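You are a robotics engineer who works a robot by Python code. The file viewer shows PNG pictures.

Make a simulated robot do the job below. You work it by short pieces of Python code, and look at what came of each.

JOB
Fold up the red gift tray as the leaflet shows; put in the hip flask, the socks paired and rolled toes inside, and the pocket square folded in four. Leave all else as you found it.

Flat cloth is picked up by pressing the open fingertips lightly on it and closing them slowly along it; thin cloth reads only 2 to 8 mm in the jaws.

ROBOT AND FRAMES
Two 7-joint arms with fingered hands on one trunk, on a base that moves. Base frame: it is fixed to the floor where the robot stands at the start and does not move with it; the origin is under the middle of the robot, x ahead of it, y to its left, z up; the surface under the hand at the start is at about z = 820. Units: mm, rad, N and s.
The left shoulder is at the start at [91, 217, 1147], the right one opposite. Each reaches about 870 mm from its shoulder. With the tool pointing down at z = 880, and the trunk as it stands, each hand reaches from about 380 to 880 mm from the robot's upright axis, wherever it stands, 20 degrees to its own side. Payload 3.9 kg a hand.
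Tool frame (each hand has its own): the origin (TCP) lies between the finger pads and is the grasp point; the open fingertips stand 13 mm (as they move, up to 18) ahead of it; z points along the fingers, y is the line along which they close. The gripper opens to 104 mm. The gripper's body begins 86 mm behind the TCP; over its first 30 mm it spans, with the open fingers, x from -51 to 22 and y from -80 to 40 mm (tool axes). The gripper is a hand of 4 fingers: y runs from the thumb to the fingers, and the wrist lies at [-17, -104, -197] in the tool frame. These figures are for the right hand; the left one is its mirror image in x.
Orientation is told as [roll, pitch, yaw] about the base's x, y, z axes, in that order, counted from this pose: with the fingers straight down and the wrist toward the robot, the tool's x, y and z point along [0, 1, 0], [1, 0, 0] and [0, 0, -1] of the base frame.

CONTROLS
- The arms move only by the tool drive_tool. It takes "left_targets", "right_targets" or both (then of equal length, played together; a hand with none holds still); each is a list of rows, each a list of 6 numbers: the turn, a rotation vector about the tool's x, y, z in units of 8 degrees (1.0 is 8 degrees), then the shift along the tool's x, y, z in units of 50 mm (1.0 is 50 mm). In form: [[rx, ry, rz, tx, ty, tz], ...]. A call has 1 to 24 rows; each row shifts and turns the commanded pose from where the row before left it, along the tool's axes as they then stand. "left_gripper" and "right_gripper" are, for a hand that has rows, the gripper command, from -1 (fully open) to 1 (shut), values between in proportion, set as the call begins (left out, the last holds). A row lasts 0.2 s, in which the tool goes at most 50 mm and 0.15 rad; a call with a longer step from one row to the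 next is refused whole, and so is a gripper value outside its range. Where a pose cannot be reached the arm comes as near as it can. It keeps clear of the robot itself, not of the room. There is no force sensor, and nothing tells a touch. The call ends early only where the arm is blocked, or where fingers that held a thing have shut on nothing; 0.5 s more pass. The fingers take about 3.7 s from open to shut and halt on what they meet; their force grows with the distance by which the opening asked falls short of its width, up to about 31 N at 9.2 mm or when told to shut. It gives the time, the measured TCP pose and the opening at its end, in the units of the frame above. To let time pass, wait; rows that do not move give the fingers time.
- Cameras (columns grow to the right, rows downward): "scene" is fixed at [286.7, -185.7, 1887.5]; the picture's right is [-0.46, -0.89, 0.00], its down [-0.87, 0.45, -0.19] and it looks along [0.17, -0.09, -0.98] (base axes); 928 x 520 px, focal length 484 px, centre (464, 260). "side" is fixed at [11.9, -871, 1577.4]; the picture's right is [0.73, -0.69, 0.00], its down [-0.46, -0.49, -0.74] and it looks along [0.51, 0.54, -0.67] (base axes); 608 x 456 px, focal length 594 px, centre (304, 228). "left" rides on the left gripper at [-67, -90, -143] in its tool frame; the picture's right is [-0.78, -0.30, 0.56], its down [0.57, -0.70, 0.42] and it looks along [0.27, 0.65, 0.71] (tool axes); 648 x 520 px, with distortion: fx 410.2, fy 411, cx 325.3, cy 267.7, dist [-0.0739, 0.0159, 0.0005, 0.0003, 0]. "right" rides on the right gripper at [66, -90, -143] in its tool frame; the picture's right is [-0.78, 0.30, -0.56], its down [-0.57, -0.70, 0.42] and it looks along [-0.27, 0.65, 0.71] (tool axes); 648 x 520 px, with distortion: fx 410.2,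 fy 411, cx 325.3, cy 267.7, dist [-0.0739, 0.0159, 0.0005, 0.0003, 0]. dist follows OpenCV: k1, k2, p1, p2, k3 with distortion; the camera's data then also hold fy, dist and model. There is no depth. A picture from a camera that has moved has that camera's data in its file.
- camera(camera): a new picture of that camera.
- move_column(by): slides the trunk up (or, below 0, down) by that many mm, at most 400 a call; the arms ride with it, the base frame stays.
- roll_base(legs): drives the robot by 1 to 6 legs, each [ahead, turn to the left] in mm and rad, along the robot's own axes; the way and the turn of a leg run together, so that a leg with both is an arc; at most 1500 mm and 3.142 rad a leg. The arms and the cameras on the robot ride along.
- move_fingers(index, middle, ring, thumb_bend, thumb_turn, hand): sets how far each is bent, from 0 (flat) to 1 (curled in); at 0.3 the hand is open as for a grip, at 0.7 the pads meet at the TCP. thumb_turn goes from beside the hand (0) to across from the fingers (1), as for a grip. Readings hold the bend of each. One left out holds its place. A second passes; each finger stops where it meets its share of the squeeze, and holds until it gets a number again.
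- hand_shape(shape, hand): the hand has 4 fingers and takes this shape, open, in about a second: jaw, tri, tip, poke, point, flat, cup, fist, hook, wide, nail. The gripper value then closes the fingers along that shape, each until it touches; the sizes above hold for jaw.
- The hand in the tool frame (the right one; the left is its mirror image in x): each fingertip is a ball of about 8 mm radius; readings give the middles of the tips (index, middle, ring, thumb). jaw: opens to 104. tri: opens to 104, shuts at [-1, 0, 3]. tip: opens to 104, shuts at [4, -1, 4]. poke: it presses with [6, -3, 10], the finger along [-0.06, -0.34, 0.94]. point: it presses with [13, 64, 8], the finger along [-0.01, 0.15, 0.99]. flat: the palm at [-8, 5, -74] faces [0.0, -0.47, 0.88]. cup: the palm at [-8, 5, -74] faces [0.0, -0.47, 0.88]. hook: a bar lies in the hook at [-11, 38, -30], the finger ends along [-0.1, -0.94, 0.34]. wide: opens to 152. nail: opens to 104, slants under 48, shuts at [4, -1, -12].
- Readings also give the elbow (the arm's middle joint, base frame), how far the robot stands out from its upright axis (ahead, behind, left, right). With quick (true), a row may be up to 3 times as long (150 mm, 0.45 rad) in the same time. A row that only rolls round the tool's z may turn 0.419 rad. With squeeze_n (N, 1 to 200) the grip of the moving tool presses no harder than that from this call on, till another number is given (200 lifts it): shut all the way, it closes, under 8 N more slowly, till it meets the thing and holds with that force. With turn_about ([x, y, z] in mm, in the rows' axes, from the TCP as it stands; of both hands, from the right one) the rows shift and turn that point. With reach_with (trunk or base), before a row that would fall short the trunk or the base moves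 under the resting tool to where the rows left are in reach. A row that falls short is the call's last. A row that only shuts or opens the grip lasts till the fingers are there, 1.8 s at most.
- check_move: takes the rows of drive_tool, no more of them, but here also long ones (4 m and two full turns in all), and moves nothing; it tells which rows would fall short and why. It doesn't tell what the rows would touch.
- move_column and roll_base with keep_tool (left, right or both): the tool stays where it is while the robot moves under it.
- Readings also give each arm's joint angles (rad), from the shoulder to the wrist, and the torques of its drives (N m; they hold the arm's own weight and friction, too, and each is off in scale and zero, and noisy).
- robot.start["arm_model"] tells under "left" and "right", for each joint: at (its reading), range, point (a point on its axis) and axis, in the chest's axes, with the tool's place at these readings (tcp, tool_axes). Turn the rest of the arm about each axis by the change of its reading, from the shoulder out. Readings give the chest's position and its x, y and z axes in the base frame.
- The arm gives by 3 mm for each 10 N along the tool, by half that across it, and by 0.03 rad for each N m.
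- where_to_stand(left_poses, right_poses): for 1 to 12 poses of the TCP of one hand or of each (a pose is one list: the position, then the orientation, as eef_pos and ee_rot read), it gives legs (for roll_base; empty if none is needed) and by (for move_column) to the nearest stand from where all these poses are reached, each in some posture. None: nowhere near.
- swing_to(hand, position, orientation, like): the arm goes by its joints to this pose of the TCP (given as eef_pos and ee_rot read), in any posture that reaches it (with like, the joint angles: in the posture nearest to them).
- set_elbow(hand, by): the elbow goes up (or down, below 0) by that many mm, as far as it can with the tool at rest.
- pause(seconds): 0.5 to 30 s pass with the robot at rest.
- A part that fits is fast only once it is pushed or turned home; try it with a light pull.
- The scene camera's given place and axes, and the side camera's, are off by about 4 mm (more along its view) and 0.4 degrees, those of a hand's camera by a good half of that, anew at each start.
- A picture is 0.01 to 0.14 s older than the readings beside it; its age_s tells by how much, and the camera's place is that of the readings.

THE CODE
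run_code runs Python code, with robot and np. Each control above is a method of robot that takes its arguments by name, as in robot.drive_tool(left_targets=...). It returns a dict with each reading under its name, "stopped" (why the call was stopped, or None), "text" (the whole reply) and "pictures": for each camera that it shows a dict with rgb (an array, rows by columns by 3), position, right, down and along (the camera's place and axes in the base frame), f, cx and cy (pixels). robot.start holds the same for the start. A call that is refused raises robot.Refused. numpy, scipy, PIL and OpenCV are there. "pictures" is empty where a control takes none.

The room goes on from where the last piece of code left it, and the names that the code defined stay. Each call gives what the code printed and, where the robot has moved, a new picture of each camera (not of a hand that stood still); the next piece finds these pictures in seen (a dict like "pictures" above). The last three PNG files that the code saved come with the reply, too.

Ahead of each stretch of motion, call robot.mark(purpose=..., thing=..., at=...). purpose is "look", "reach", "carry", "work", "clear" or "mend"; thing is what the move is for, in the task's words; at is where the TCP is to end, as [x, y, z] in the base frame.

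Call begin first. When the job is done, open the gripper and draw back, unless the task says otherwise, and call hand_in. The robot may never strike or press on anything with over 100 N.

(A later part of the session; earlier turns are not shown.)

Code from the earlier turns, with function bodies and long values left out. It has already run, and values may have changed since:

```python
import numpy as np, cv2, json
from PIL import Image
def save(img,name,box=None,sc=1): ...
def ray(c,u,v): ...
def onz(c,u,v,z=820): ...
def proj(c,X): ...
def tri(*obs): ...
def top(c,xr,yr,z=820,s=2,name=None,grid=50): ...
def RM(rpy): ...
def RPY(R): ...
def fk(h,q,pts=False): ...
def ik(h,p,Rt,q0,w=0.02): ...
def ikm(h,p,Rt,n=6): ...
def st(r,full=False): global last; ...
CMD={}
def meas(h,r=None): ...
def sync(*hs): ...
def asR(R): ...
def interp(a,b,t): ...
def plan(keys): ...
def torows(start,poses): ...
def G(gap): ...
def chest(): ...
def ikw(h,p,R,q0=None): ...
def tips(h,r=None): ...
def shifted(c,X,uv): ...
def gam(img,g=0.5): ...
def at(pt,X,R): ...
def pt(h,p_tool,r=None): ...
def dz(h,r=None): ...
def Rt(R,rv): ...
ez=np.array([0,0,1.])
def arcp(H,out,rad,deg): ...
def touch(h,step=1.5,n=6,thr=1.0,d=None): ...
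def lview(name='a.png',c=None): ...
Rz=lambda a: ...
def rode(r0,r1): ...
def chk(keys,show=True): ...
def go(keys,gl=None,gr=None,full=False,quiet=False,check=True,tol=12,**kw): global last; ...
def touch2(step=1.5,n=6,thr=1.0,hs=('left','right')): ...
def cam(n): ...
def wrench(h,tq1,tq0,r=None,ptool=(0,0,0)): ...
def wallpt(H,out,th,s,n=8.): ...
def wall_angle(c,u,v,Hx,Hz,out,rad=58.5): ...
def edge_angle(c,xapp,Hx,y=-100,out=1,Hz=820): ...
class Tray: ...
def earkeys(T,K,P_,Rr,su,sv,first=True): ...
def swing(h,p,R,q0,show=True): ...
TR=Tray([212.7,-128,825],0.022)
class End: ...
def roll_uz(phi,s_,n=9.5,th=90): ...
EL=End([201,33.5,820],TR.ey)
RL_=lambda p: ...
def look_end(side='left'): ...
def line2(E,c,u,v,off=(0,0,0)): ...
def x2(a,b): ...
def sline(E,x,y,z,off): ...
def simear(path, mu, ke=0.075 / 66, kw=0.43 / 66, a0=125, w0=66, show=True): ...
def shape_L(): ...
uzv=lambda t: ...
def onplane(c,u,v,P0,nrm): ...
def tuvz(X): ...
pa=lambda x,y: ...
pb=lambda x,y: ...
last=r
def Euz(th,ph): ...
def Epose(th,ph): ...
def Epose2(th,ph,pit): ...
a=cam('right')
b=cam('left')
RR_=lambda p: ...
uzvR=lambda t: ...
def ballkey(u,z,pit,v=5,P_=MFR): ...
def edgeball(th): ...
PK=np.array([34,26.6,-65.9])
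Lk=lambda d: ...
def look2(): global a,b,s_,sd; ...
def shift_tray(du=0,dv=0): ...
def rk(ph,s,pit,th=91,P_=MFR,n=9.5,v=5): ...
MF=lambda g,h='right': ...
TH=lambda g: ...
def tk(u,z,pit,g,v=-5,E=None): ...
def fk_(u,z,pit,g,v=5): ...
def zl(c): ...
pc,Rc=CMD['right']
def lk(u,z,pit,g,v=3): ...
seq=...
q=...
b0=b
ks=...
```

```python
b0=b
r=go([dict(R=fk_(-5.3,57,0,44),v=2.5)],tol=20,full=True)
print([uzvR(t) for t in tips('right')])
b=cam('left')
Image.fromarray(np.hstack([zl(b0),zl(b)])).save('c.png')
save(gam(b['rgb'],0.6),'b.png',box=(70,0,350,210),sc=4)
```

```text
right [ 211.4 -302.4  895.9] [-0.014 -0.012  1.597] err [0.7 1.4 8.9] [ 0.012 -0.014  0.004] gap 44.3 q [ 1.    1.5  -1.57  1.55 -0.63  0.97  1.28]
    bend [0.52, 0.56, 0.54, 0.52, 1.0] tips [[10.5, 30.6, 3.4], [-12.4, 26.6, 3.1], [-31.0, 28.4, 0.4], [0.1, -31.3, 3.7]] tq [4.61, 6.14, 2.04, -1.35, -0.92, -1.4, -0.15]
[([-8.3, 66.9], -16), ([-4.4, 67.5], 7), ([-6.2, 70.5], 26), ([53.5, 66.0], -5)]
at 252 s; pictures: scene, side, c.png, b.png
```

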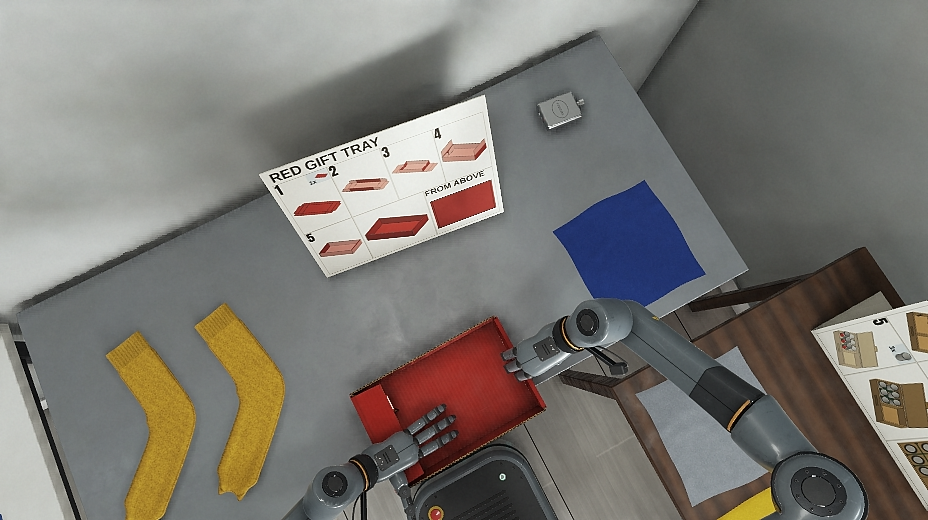

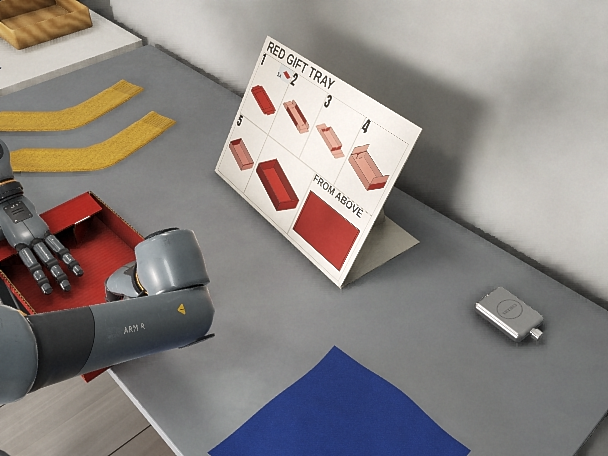

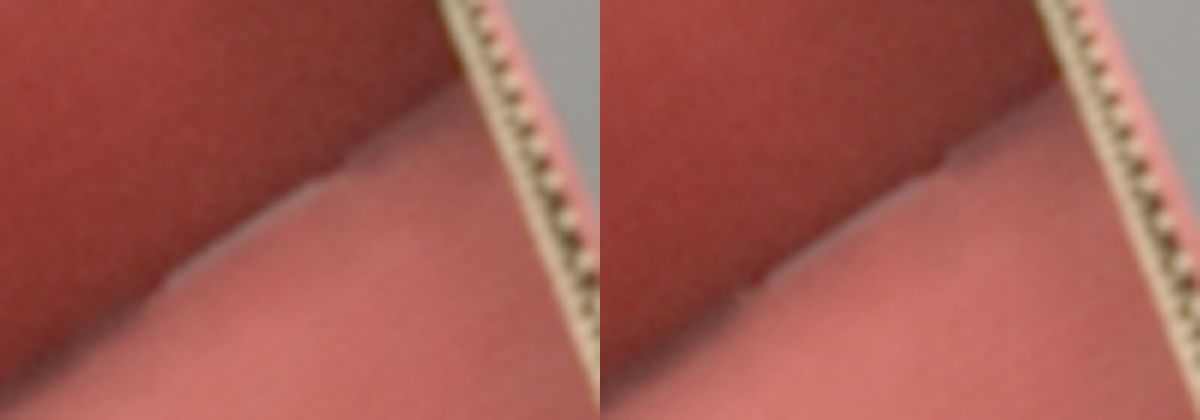

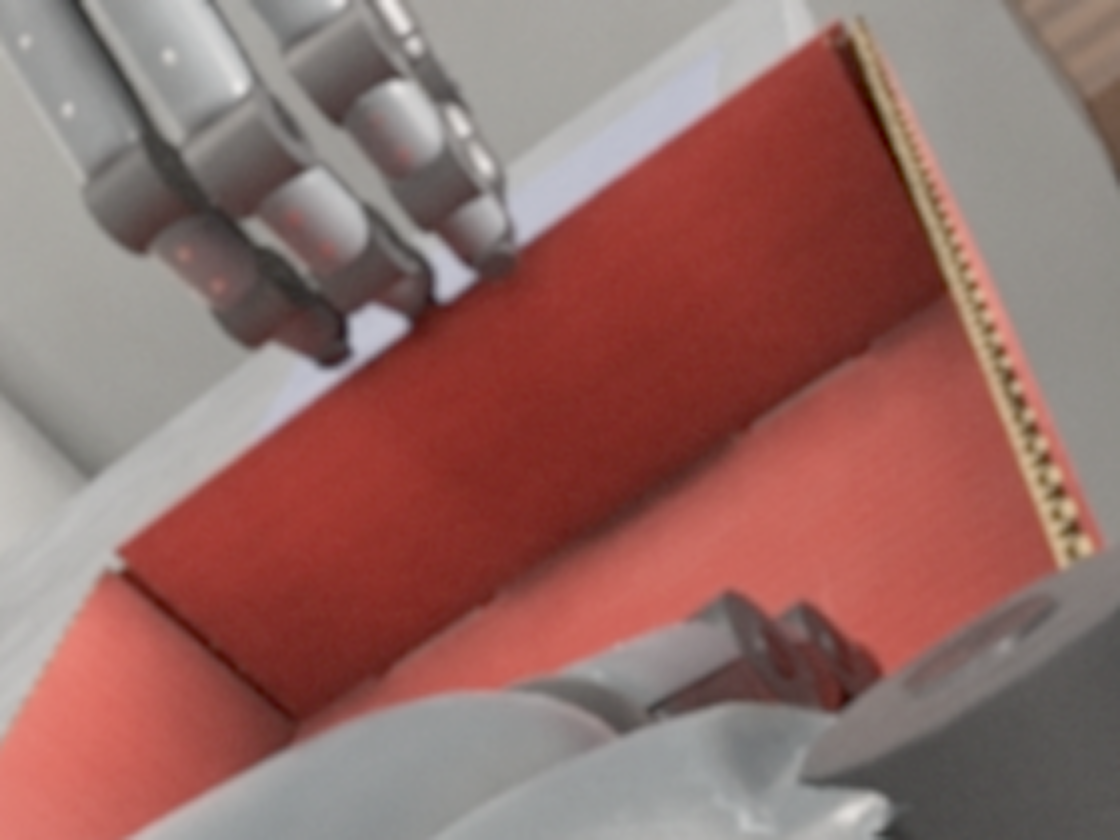

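```python
pc,Rc=CMD['left']; XK0=pc+Rc@PK
k_up=[dict(L=at(PK,XK0+12*ez,Rc),R=fk_(-4.8,60.5,0,44),v=6),dict(L=at(PK,XK0+42*ez+8*TR.ey+10*TR.ex,RL_(-0.28)),v=12),dict(L=at(PK,XK0+80*ez+30*TR.ey+22*TR.ex,RL_(-0.42)),v=20)]
k_sh=[dict(L=lk(20,150,-0.5,52),v=28),dict(L=lk(46,132,-0.5,52),v=12)]
robot.mark(purpose='clear',thing='red gift tray, left end flap',at=k_sh[-1]['L'][0].round(0).tolist())
print(chk(k_up+k_sh))
r=go(k_up,tol=20,quiet=True)
r=go(k_sh,gl=G(52),tol=20,full=True)
print(r['left_shape'],[uzv(t) for t in tips('left')],(meas('right')[0]-CMD['right'][0]).round(1))
look2()
```

```text
16 rows; ok
True
left [190.  126.4 939. ] [ 0.    -0.501 -1.543] err [-1.  -0.4 -0.9] [-0.001 -0.     0.006] gap 51.4 q [ 0.99  1.41 -1.61  1.84 -0.1   0.75  1.03]
    bend [0.5, 0.5, 0.5, 0.51, 1.0] tips [[-10.2, 33.7, 3.7], [11.8, 33.6, 3.8], [32.0, 34.2, -0.4], [-0.2, -35.2, 2.8]] tq [14.02, 6.82, 7.53, 1.13, 0.5, 0.51, 0.32]
jaw [([45.2, 131.9], -19), ([45.3, 131.8], 3), ([47.0, 135.8], 23), ([106.1, 99.6], -9)] [ 1.  -0.4  7.5]
at 256 s; pictures: scene, left, side, a.png, b.png, c.png
```

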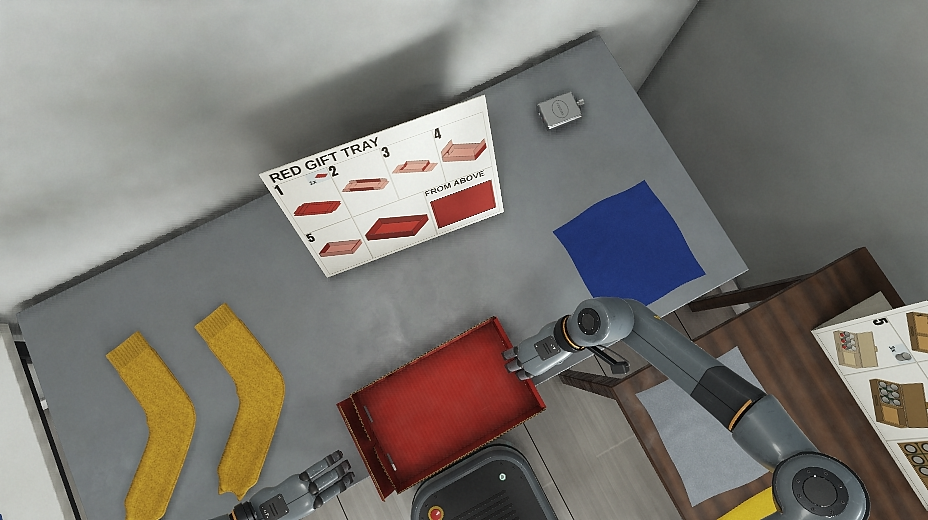

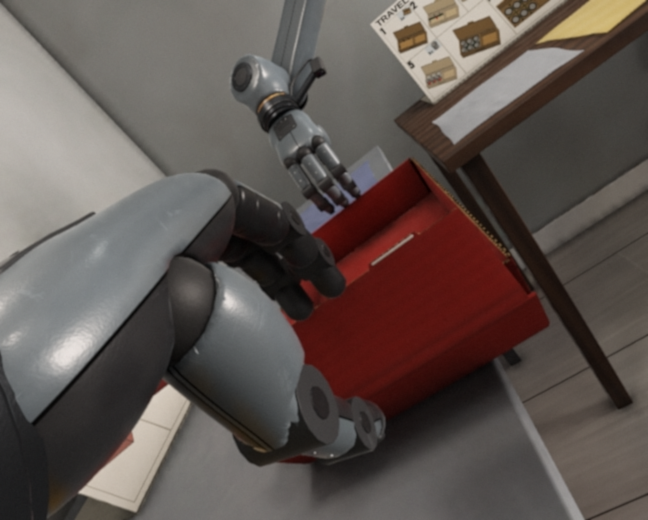

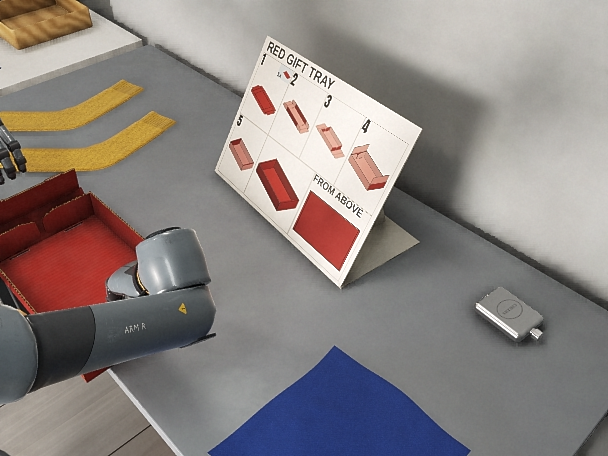

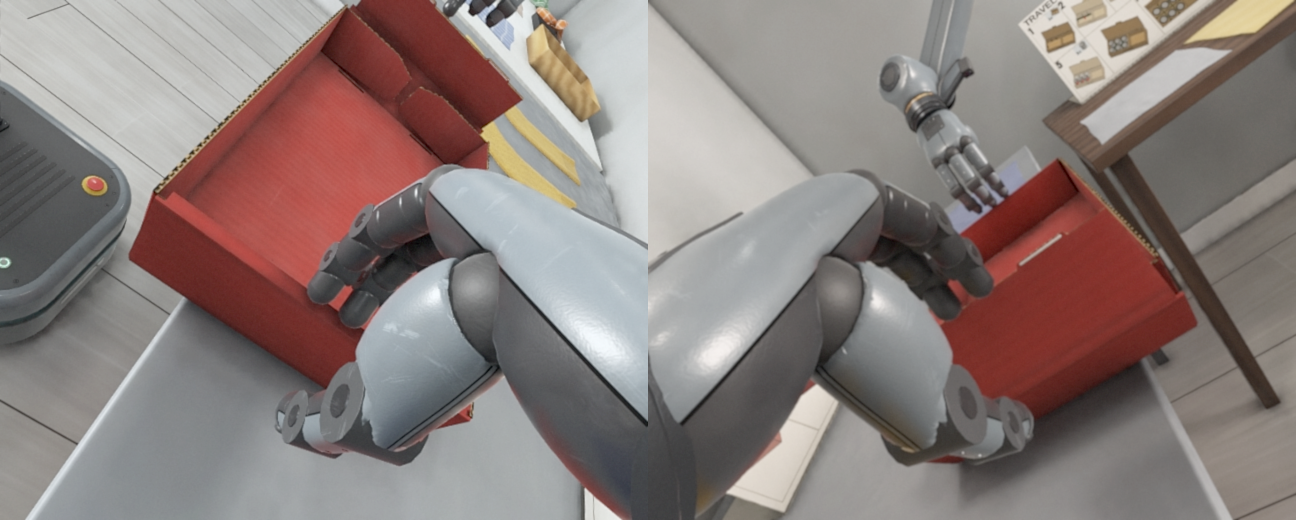

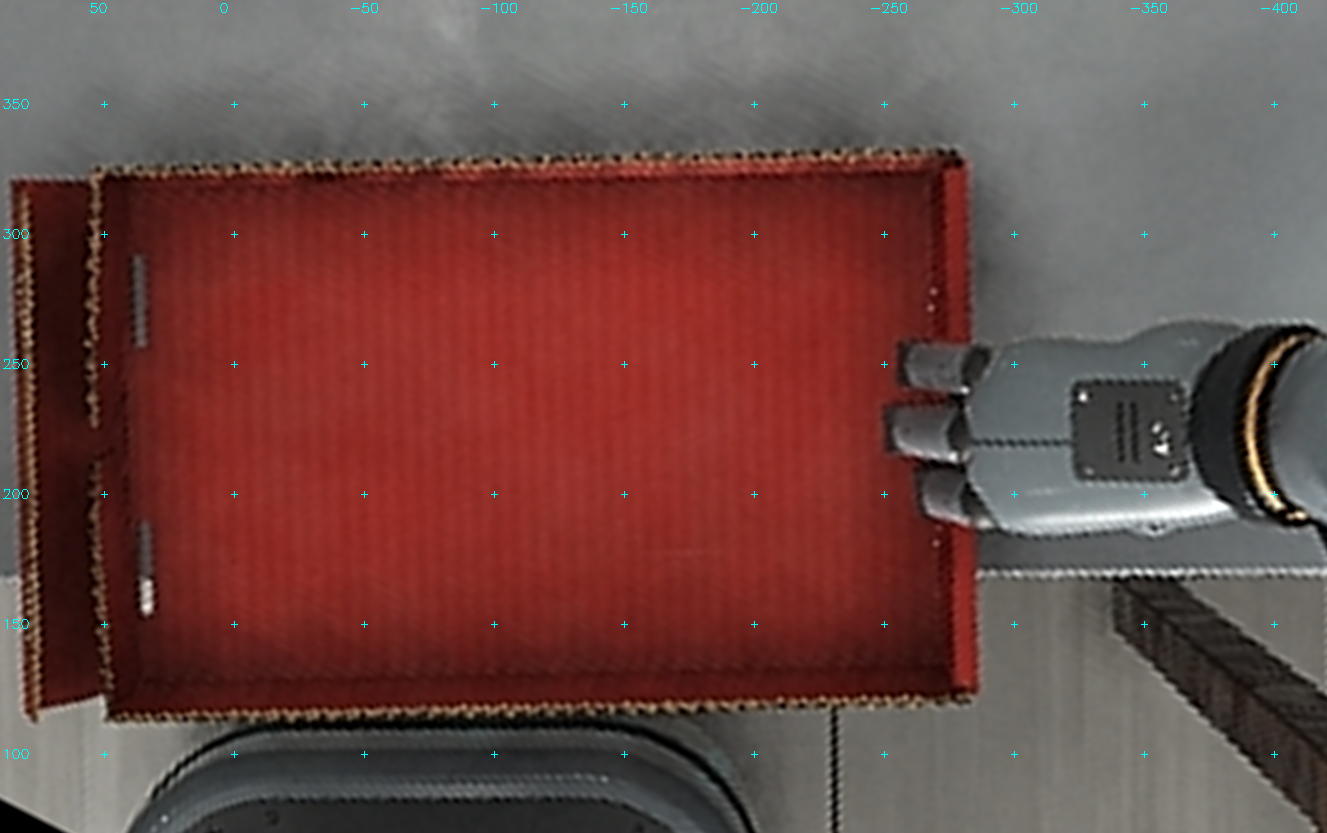

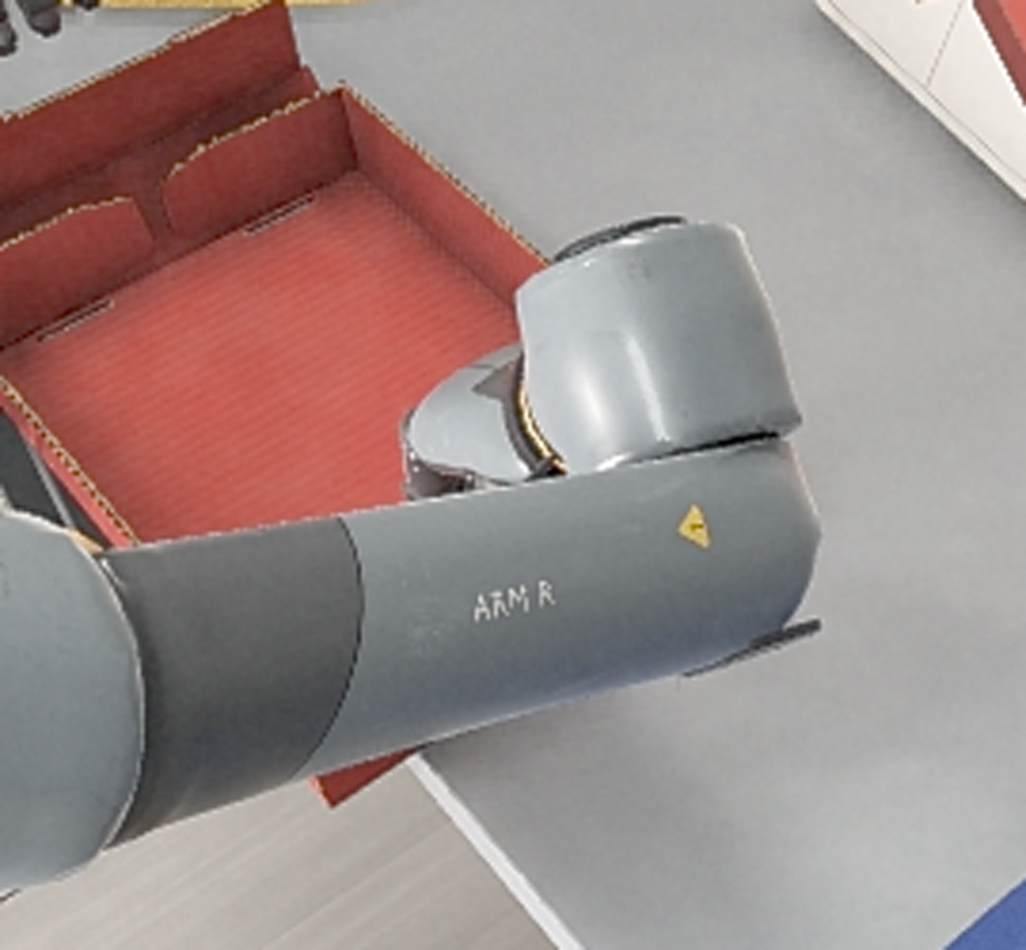

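```python
seq=[(34,108,-0.5,52),(24,99,-0.5,52),(5,98,-0.5,52),(-15,97,-0.5,52),(-33,92,-0.5,52),(-45,81,-0.45,52),(-51,69,-0.30,52),(-51.5,57,-0.08,52)]
ks=[dict(L=lk(*s4),v=20 if i<2 else 12,w=0.1) for i,s4 in enumerate(seq)]
for k_ in ks: p_,R_=k_['L']; print(EL.uz(p_+R_@TH(52)),end=' ')
robot.mark(purpose='work',thing='red gift tray, left inner wall',at=lk(-20,16,0.58,22)[0].round(0).tolist())
r=go(ks,tol=20,full=True)
print([uzv(t) for t in tips('left')],(meas('right')[0]-CMD['right'][0]).round(1))
look2()
```

```text
[94.3 76.5] [84.3 67.5] [65.3 66.5] [45.3 65.5] [27.3 60.5] [16.8 52.5] [14.3 50.1] [16.4 52.8] left [192.7  30.3 879. ] [ 0.    -0.082 -1.548] err [-0.4 -1.3  0.5] [-0.002 -0.     0.001] gap 51.9 q [ 1.52  1.01 -2.1   1.81 -0.32  0.34  1.5 ]
    bend [0.5, 0.5, 0.5, 0.5, 1.0] tips [[-9.5, 32.9, 4.3], [11.8, 33.6, 3.8], [32.0, 34.2, -0.4], [-0.2, -35.2, 2.8]] tq [16.27, 4.02, 6.05, -0.43, 0.29, -0.02, 0.33]
[([-52.6, 57.4], -18), ([-53.3, 58.0], 3), ([-53.5, 62.2], 24), ([15.3, 53.3], -9)] [ 1.  -0.7  6.8]
at 260 s; pictures: scene, left, side, a.png, b.png, c.png
```

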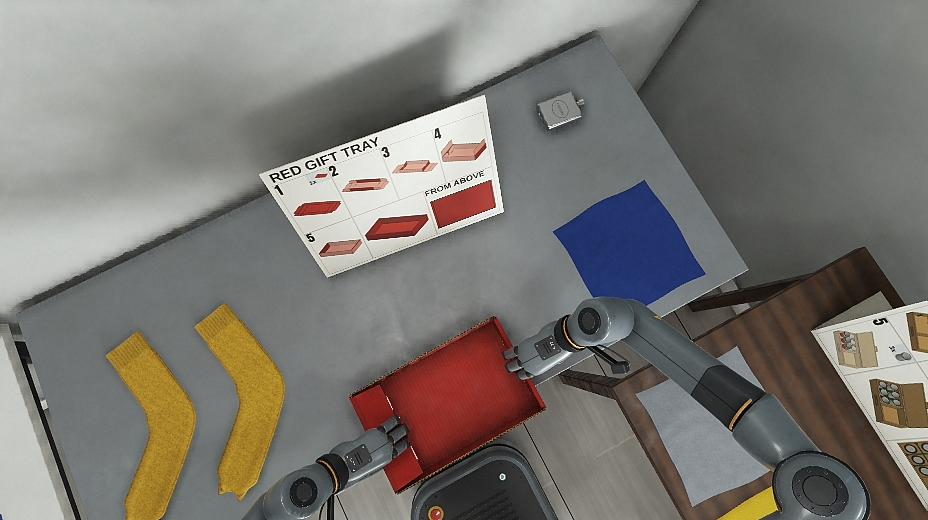

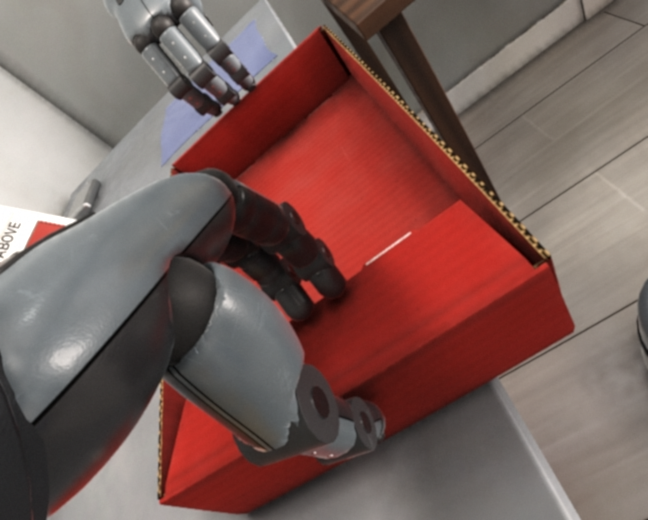

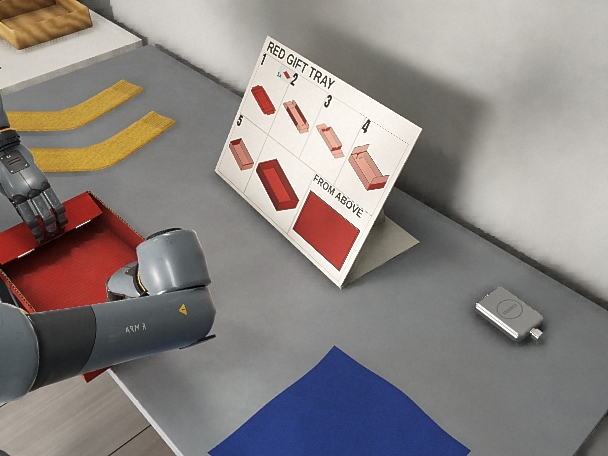

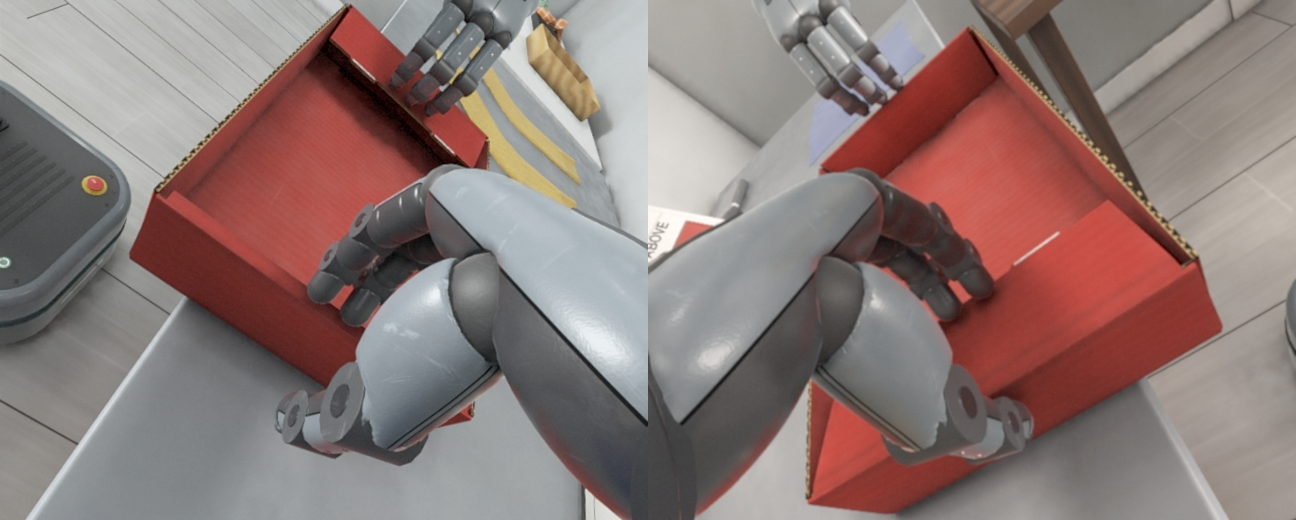

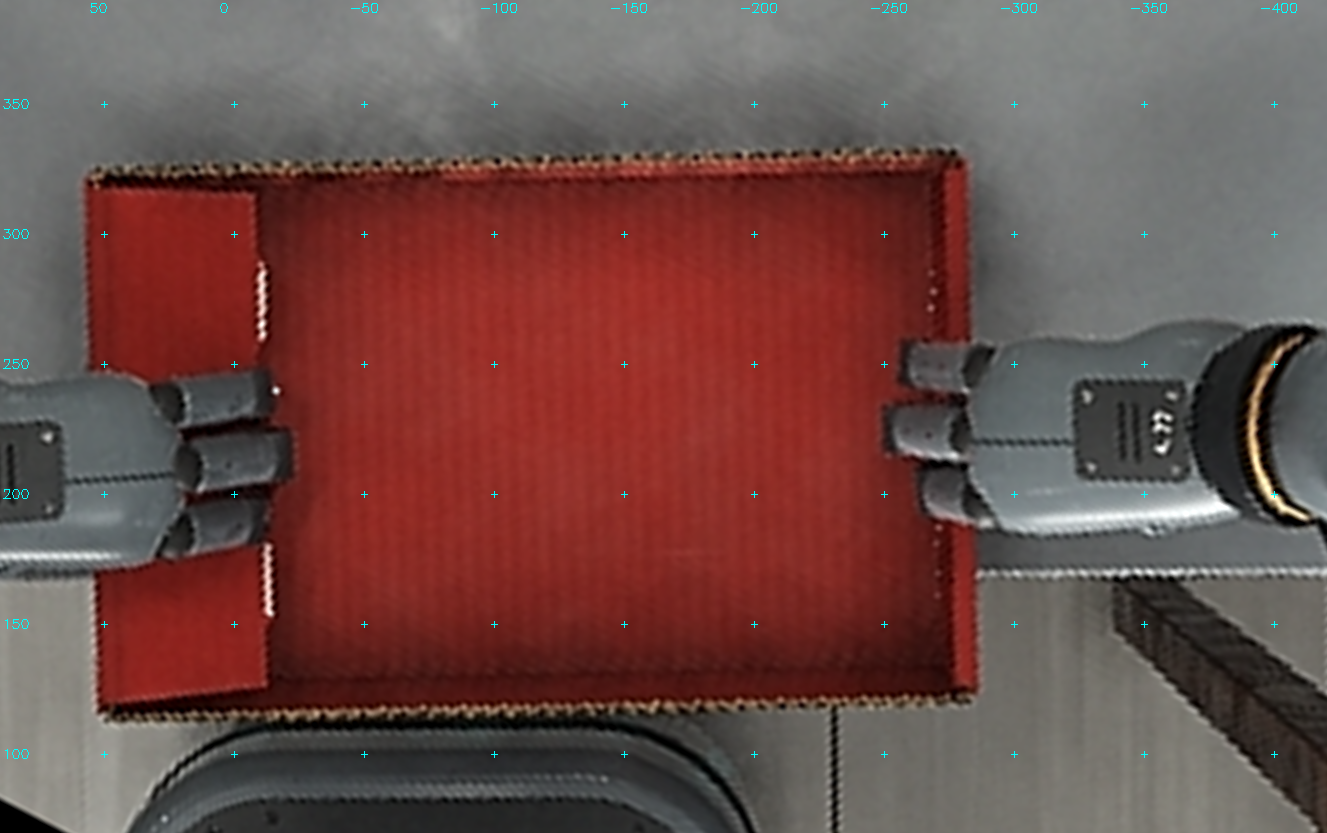

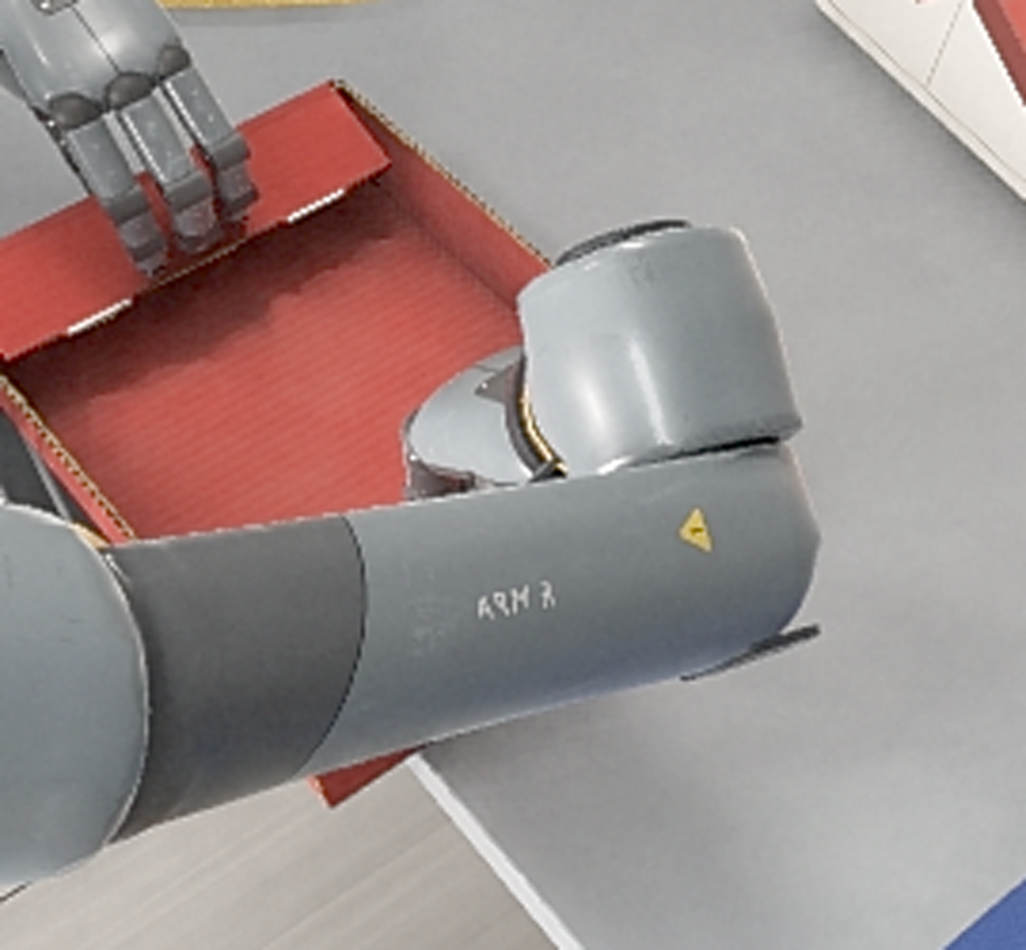

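```python
seq=[(-49.5,48,0.04,48),(-46,38,0.17,43),(-42,29,0.30,40),(-38,22,0.43,40),(-35,17,0.52,40),(-34,15,0.56,40)]
ks=[dict(L=lk(*s4),n=1,v=30,w=0.145) for s4 in seq]
for k_,s4 in zip(ks,seq): p_,R_=k_['L']; print(EL.uz(p_+R_@TH(s4[3])),end=' ')
kp=[dict(L=lk(-24,14.5,0.58,26),n=3),dict(L=lk(-17.5,15.5,0.58,18),n=2),dict(L=lk(-16,16,0.58,18),n=2)]
print([EL.uz(k_['L'][0]) for k_ in kp], chk(ks+kp))
r=go(ks,gl=G(40),tol=20,full=True,squeeze_n=200)
print([uzv(t) for t in tips('left')])
r=go(kp,gl=1.0,tol=20,full=True)
print([uzv(t) for t in tips('left')],(meas('right')[0]-CMD['right'][0]).round(1))
look2(); save(gam(a['rgb'],0.55),'c.png',box=(290,0,510,190),sc=5)
```

```text
[14.4 51.8] [11.9 49.2] [11.1 46.7] [12.4 46.4] [13.  45.9] [12.8 45.8] 13 rows; ok
[array([-9.6, 29. ]), array([-6.4, 27.8]), array([-4.9, 28.3])] True
left [193.1  37.7 853.4] [ 0.009  0.562 -1.54 ] err [0.1 1.2 0.5] [ 0.002 -0.008  0.004] gap 40.9 q [ 2.04  0.34 -2.56  1.61 -0.38  0.44  2.16]
    bend [0.56, 0.55, 0.59, 0.55, 1.0] tips [[-9.1, 26.5, 4.3], [10.9, 28.2, 2.8], [30.7, 23.1, 0.3], [0.0, -31.2, 2.7]] tq [17.26, 4.51, 3.44, -4.52, 0.64, -0.71, 0.27]
[([-32.3, 15.6], -17), ([-34.5, 16.1], 3), ([-31.4, 21.1], 23), ([15.7, 47.7], -8)]
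left [192.9  47.9 852.4] [ 0.007  0.569 -1.539] err [0.1 3.  4.1] [-0.011 -0.006  0.006] gap 27.1 q [ 1.99  0.4  -2.51  1.59 -0.55  0.48  2.26]
    bend [0.65, 0.64, 0.6, 0.6, 1.0] tips [[-8.0, 16.1, 1.5], [10.5, 18.6, 1.0], [30.9, 21.5, -0.4], [-0.6, -16.9, 0.4]] tq [14.42, 1.65, 5.32, -2.59, 0.84, -1.82, 0.3]
[([-14.8, 22.4], -16), ([-17.0, 21.6], 3), ([-20.1, 21.3], 23), ([12.5, 41.2], -9)] [ 1.  -0.6  7.1]
at 264 s; pictures: scene, left, side, a.png, b.png, c.png
```

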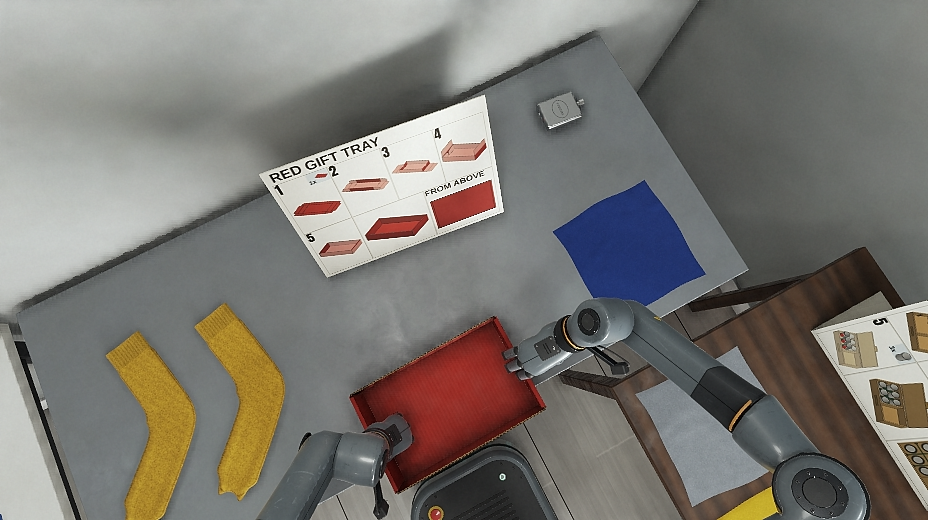

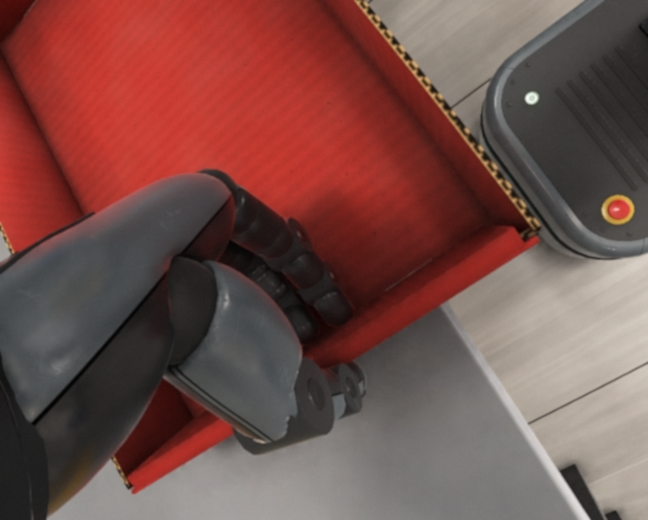

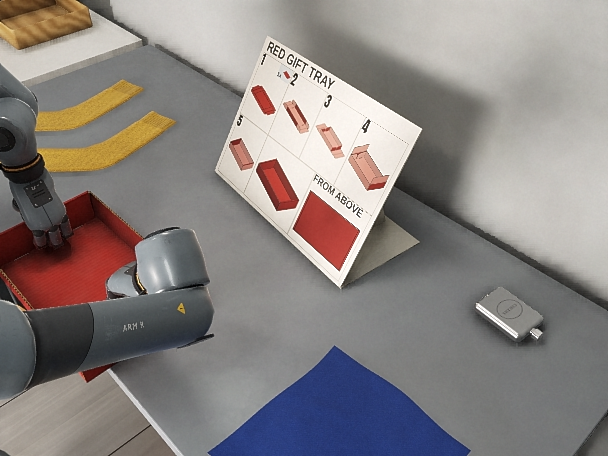

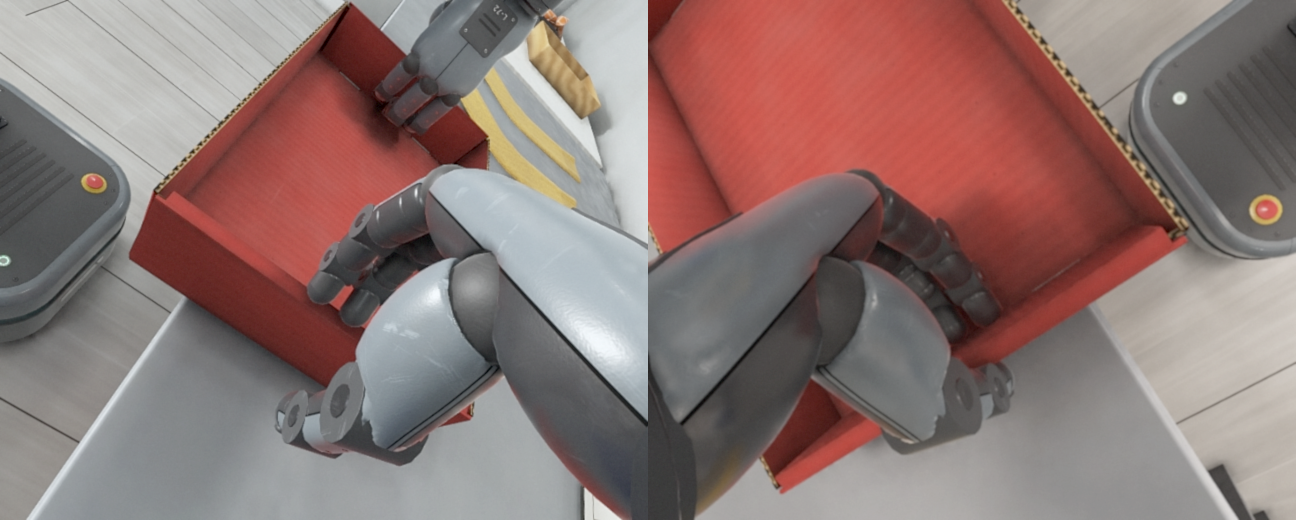

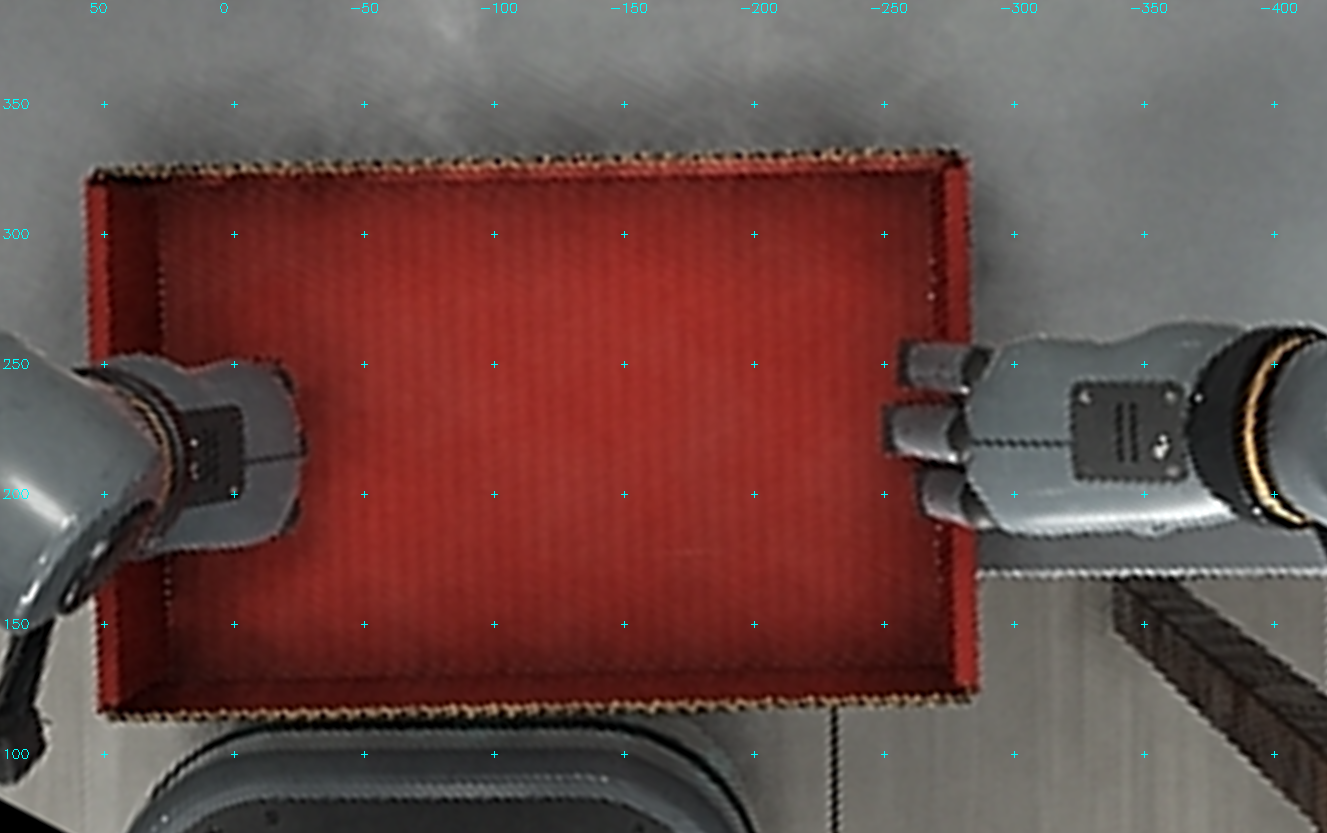

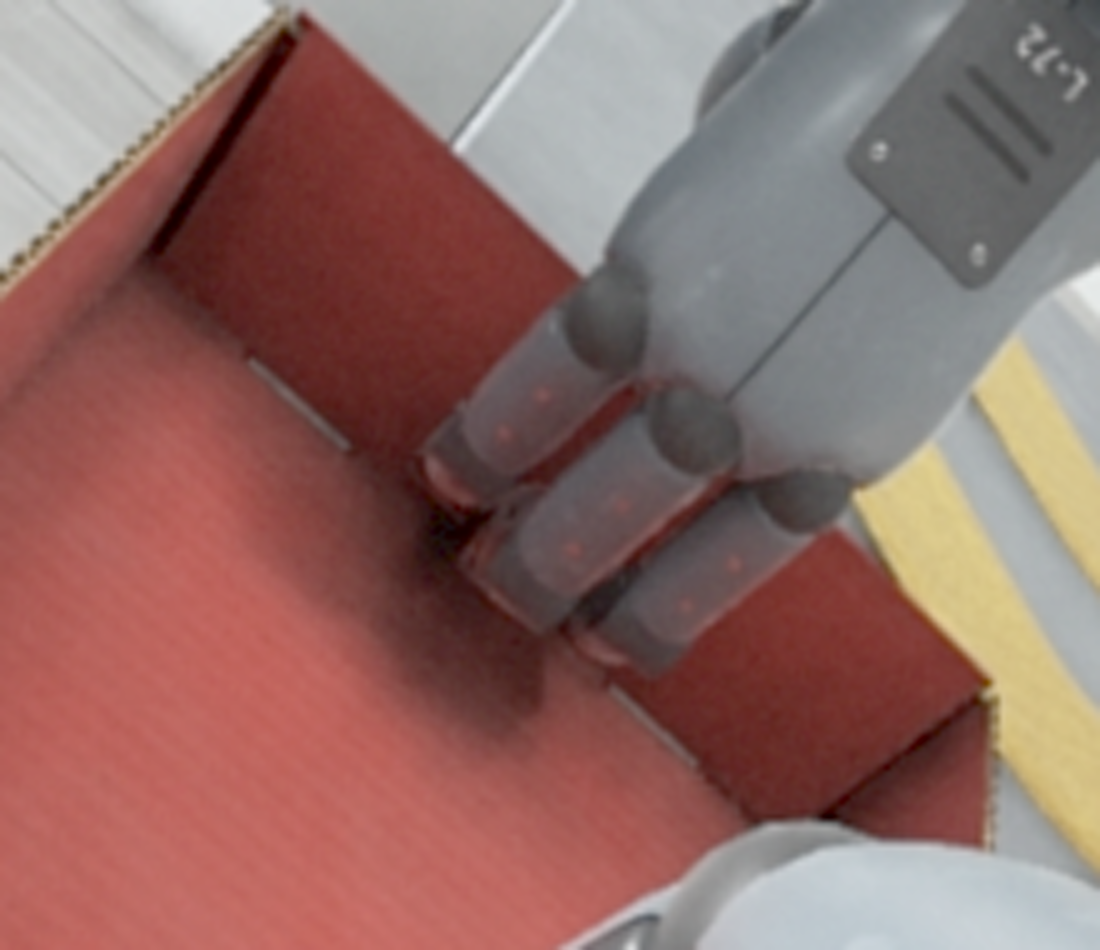

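```python
a0=a
pc,Rc=CMD['left']
r=go([dict(L=(pc+8.5*TR.ey+2*ez,Rc),n=3),dict(L=(pc+8.5*TR.ey+2*ez,Rc),n=2)],gl=1.0,tol=20,full=True)
print([uzv(t) for t in tips('left')],(meas('right')[0]-CMD['right'][0]).round(1))
look2(); save(gam(a['rgb'],0.55),'c.png',box=(290,0,510,190),sc=5)
```

```text
left [193.   52.4 853.5] [ 0.007  0.562 -1.543] err [ 0.3 -1.   3.2] [-0.018 -0.006  0.002] gap 21.6 q [ 1.95  0.46 -2.46  1.59 -0.67  0.5   2.32]
    bend [0.67, 0.65, 0.66, 0.62, 1.0] tips [[-7.7, 13.7, 2.0], [10.6, 16.3, 2.3], [30.8, 14.0, 0.3], [0.1, -12.0, 0.0]] tq [14.89, 3.26, 3.17, -2.63, 0.11, -0.66, 0.32]
[([-8.0, 24.5], -15), ([-10.0, 22.9], 3), ([-9.0, 26.0], 23), ([12.8, 39.9], -8)] [ 1.  -1.1  7. ]
at 265 s; pictures: scene, left, side, a.png, b.png, c.png
```

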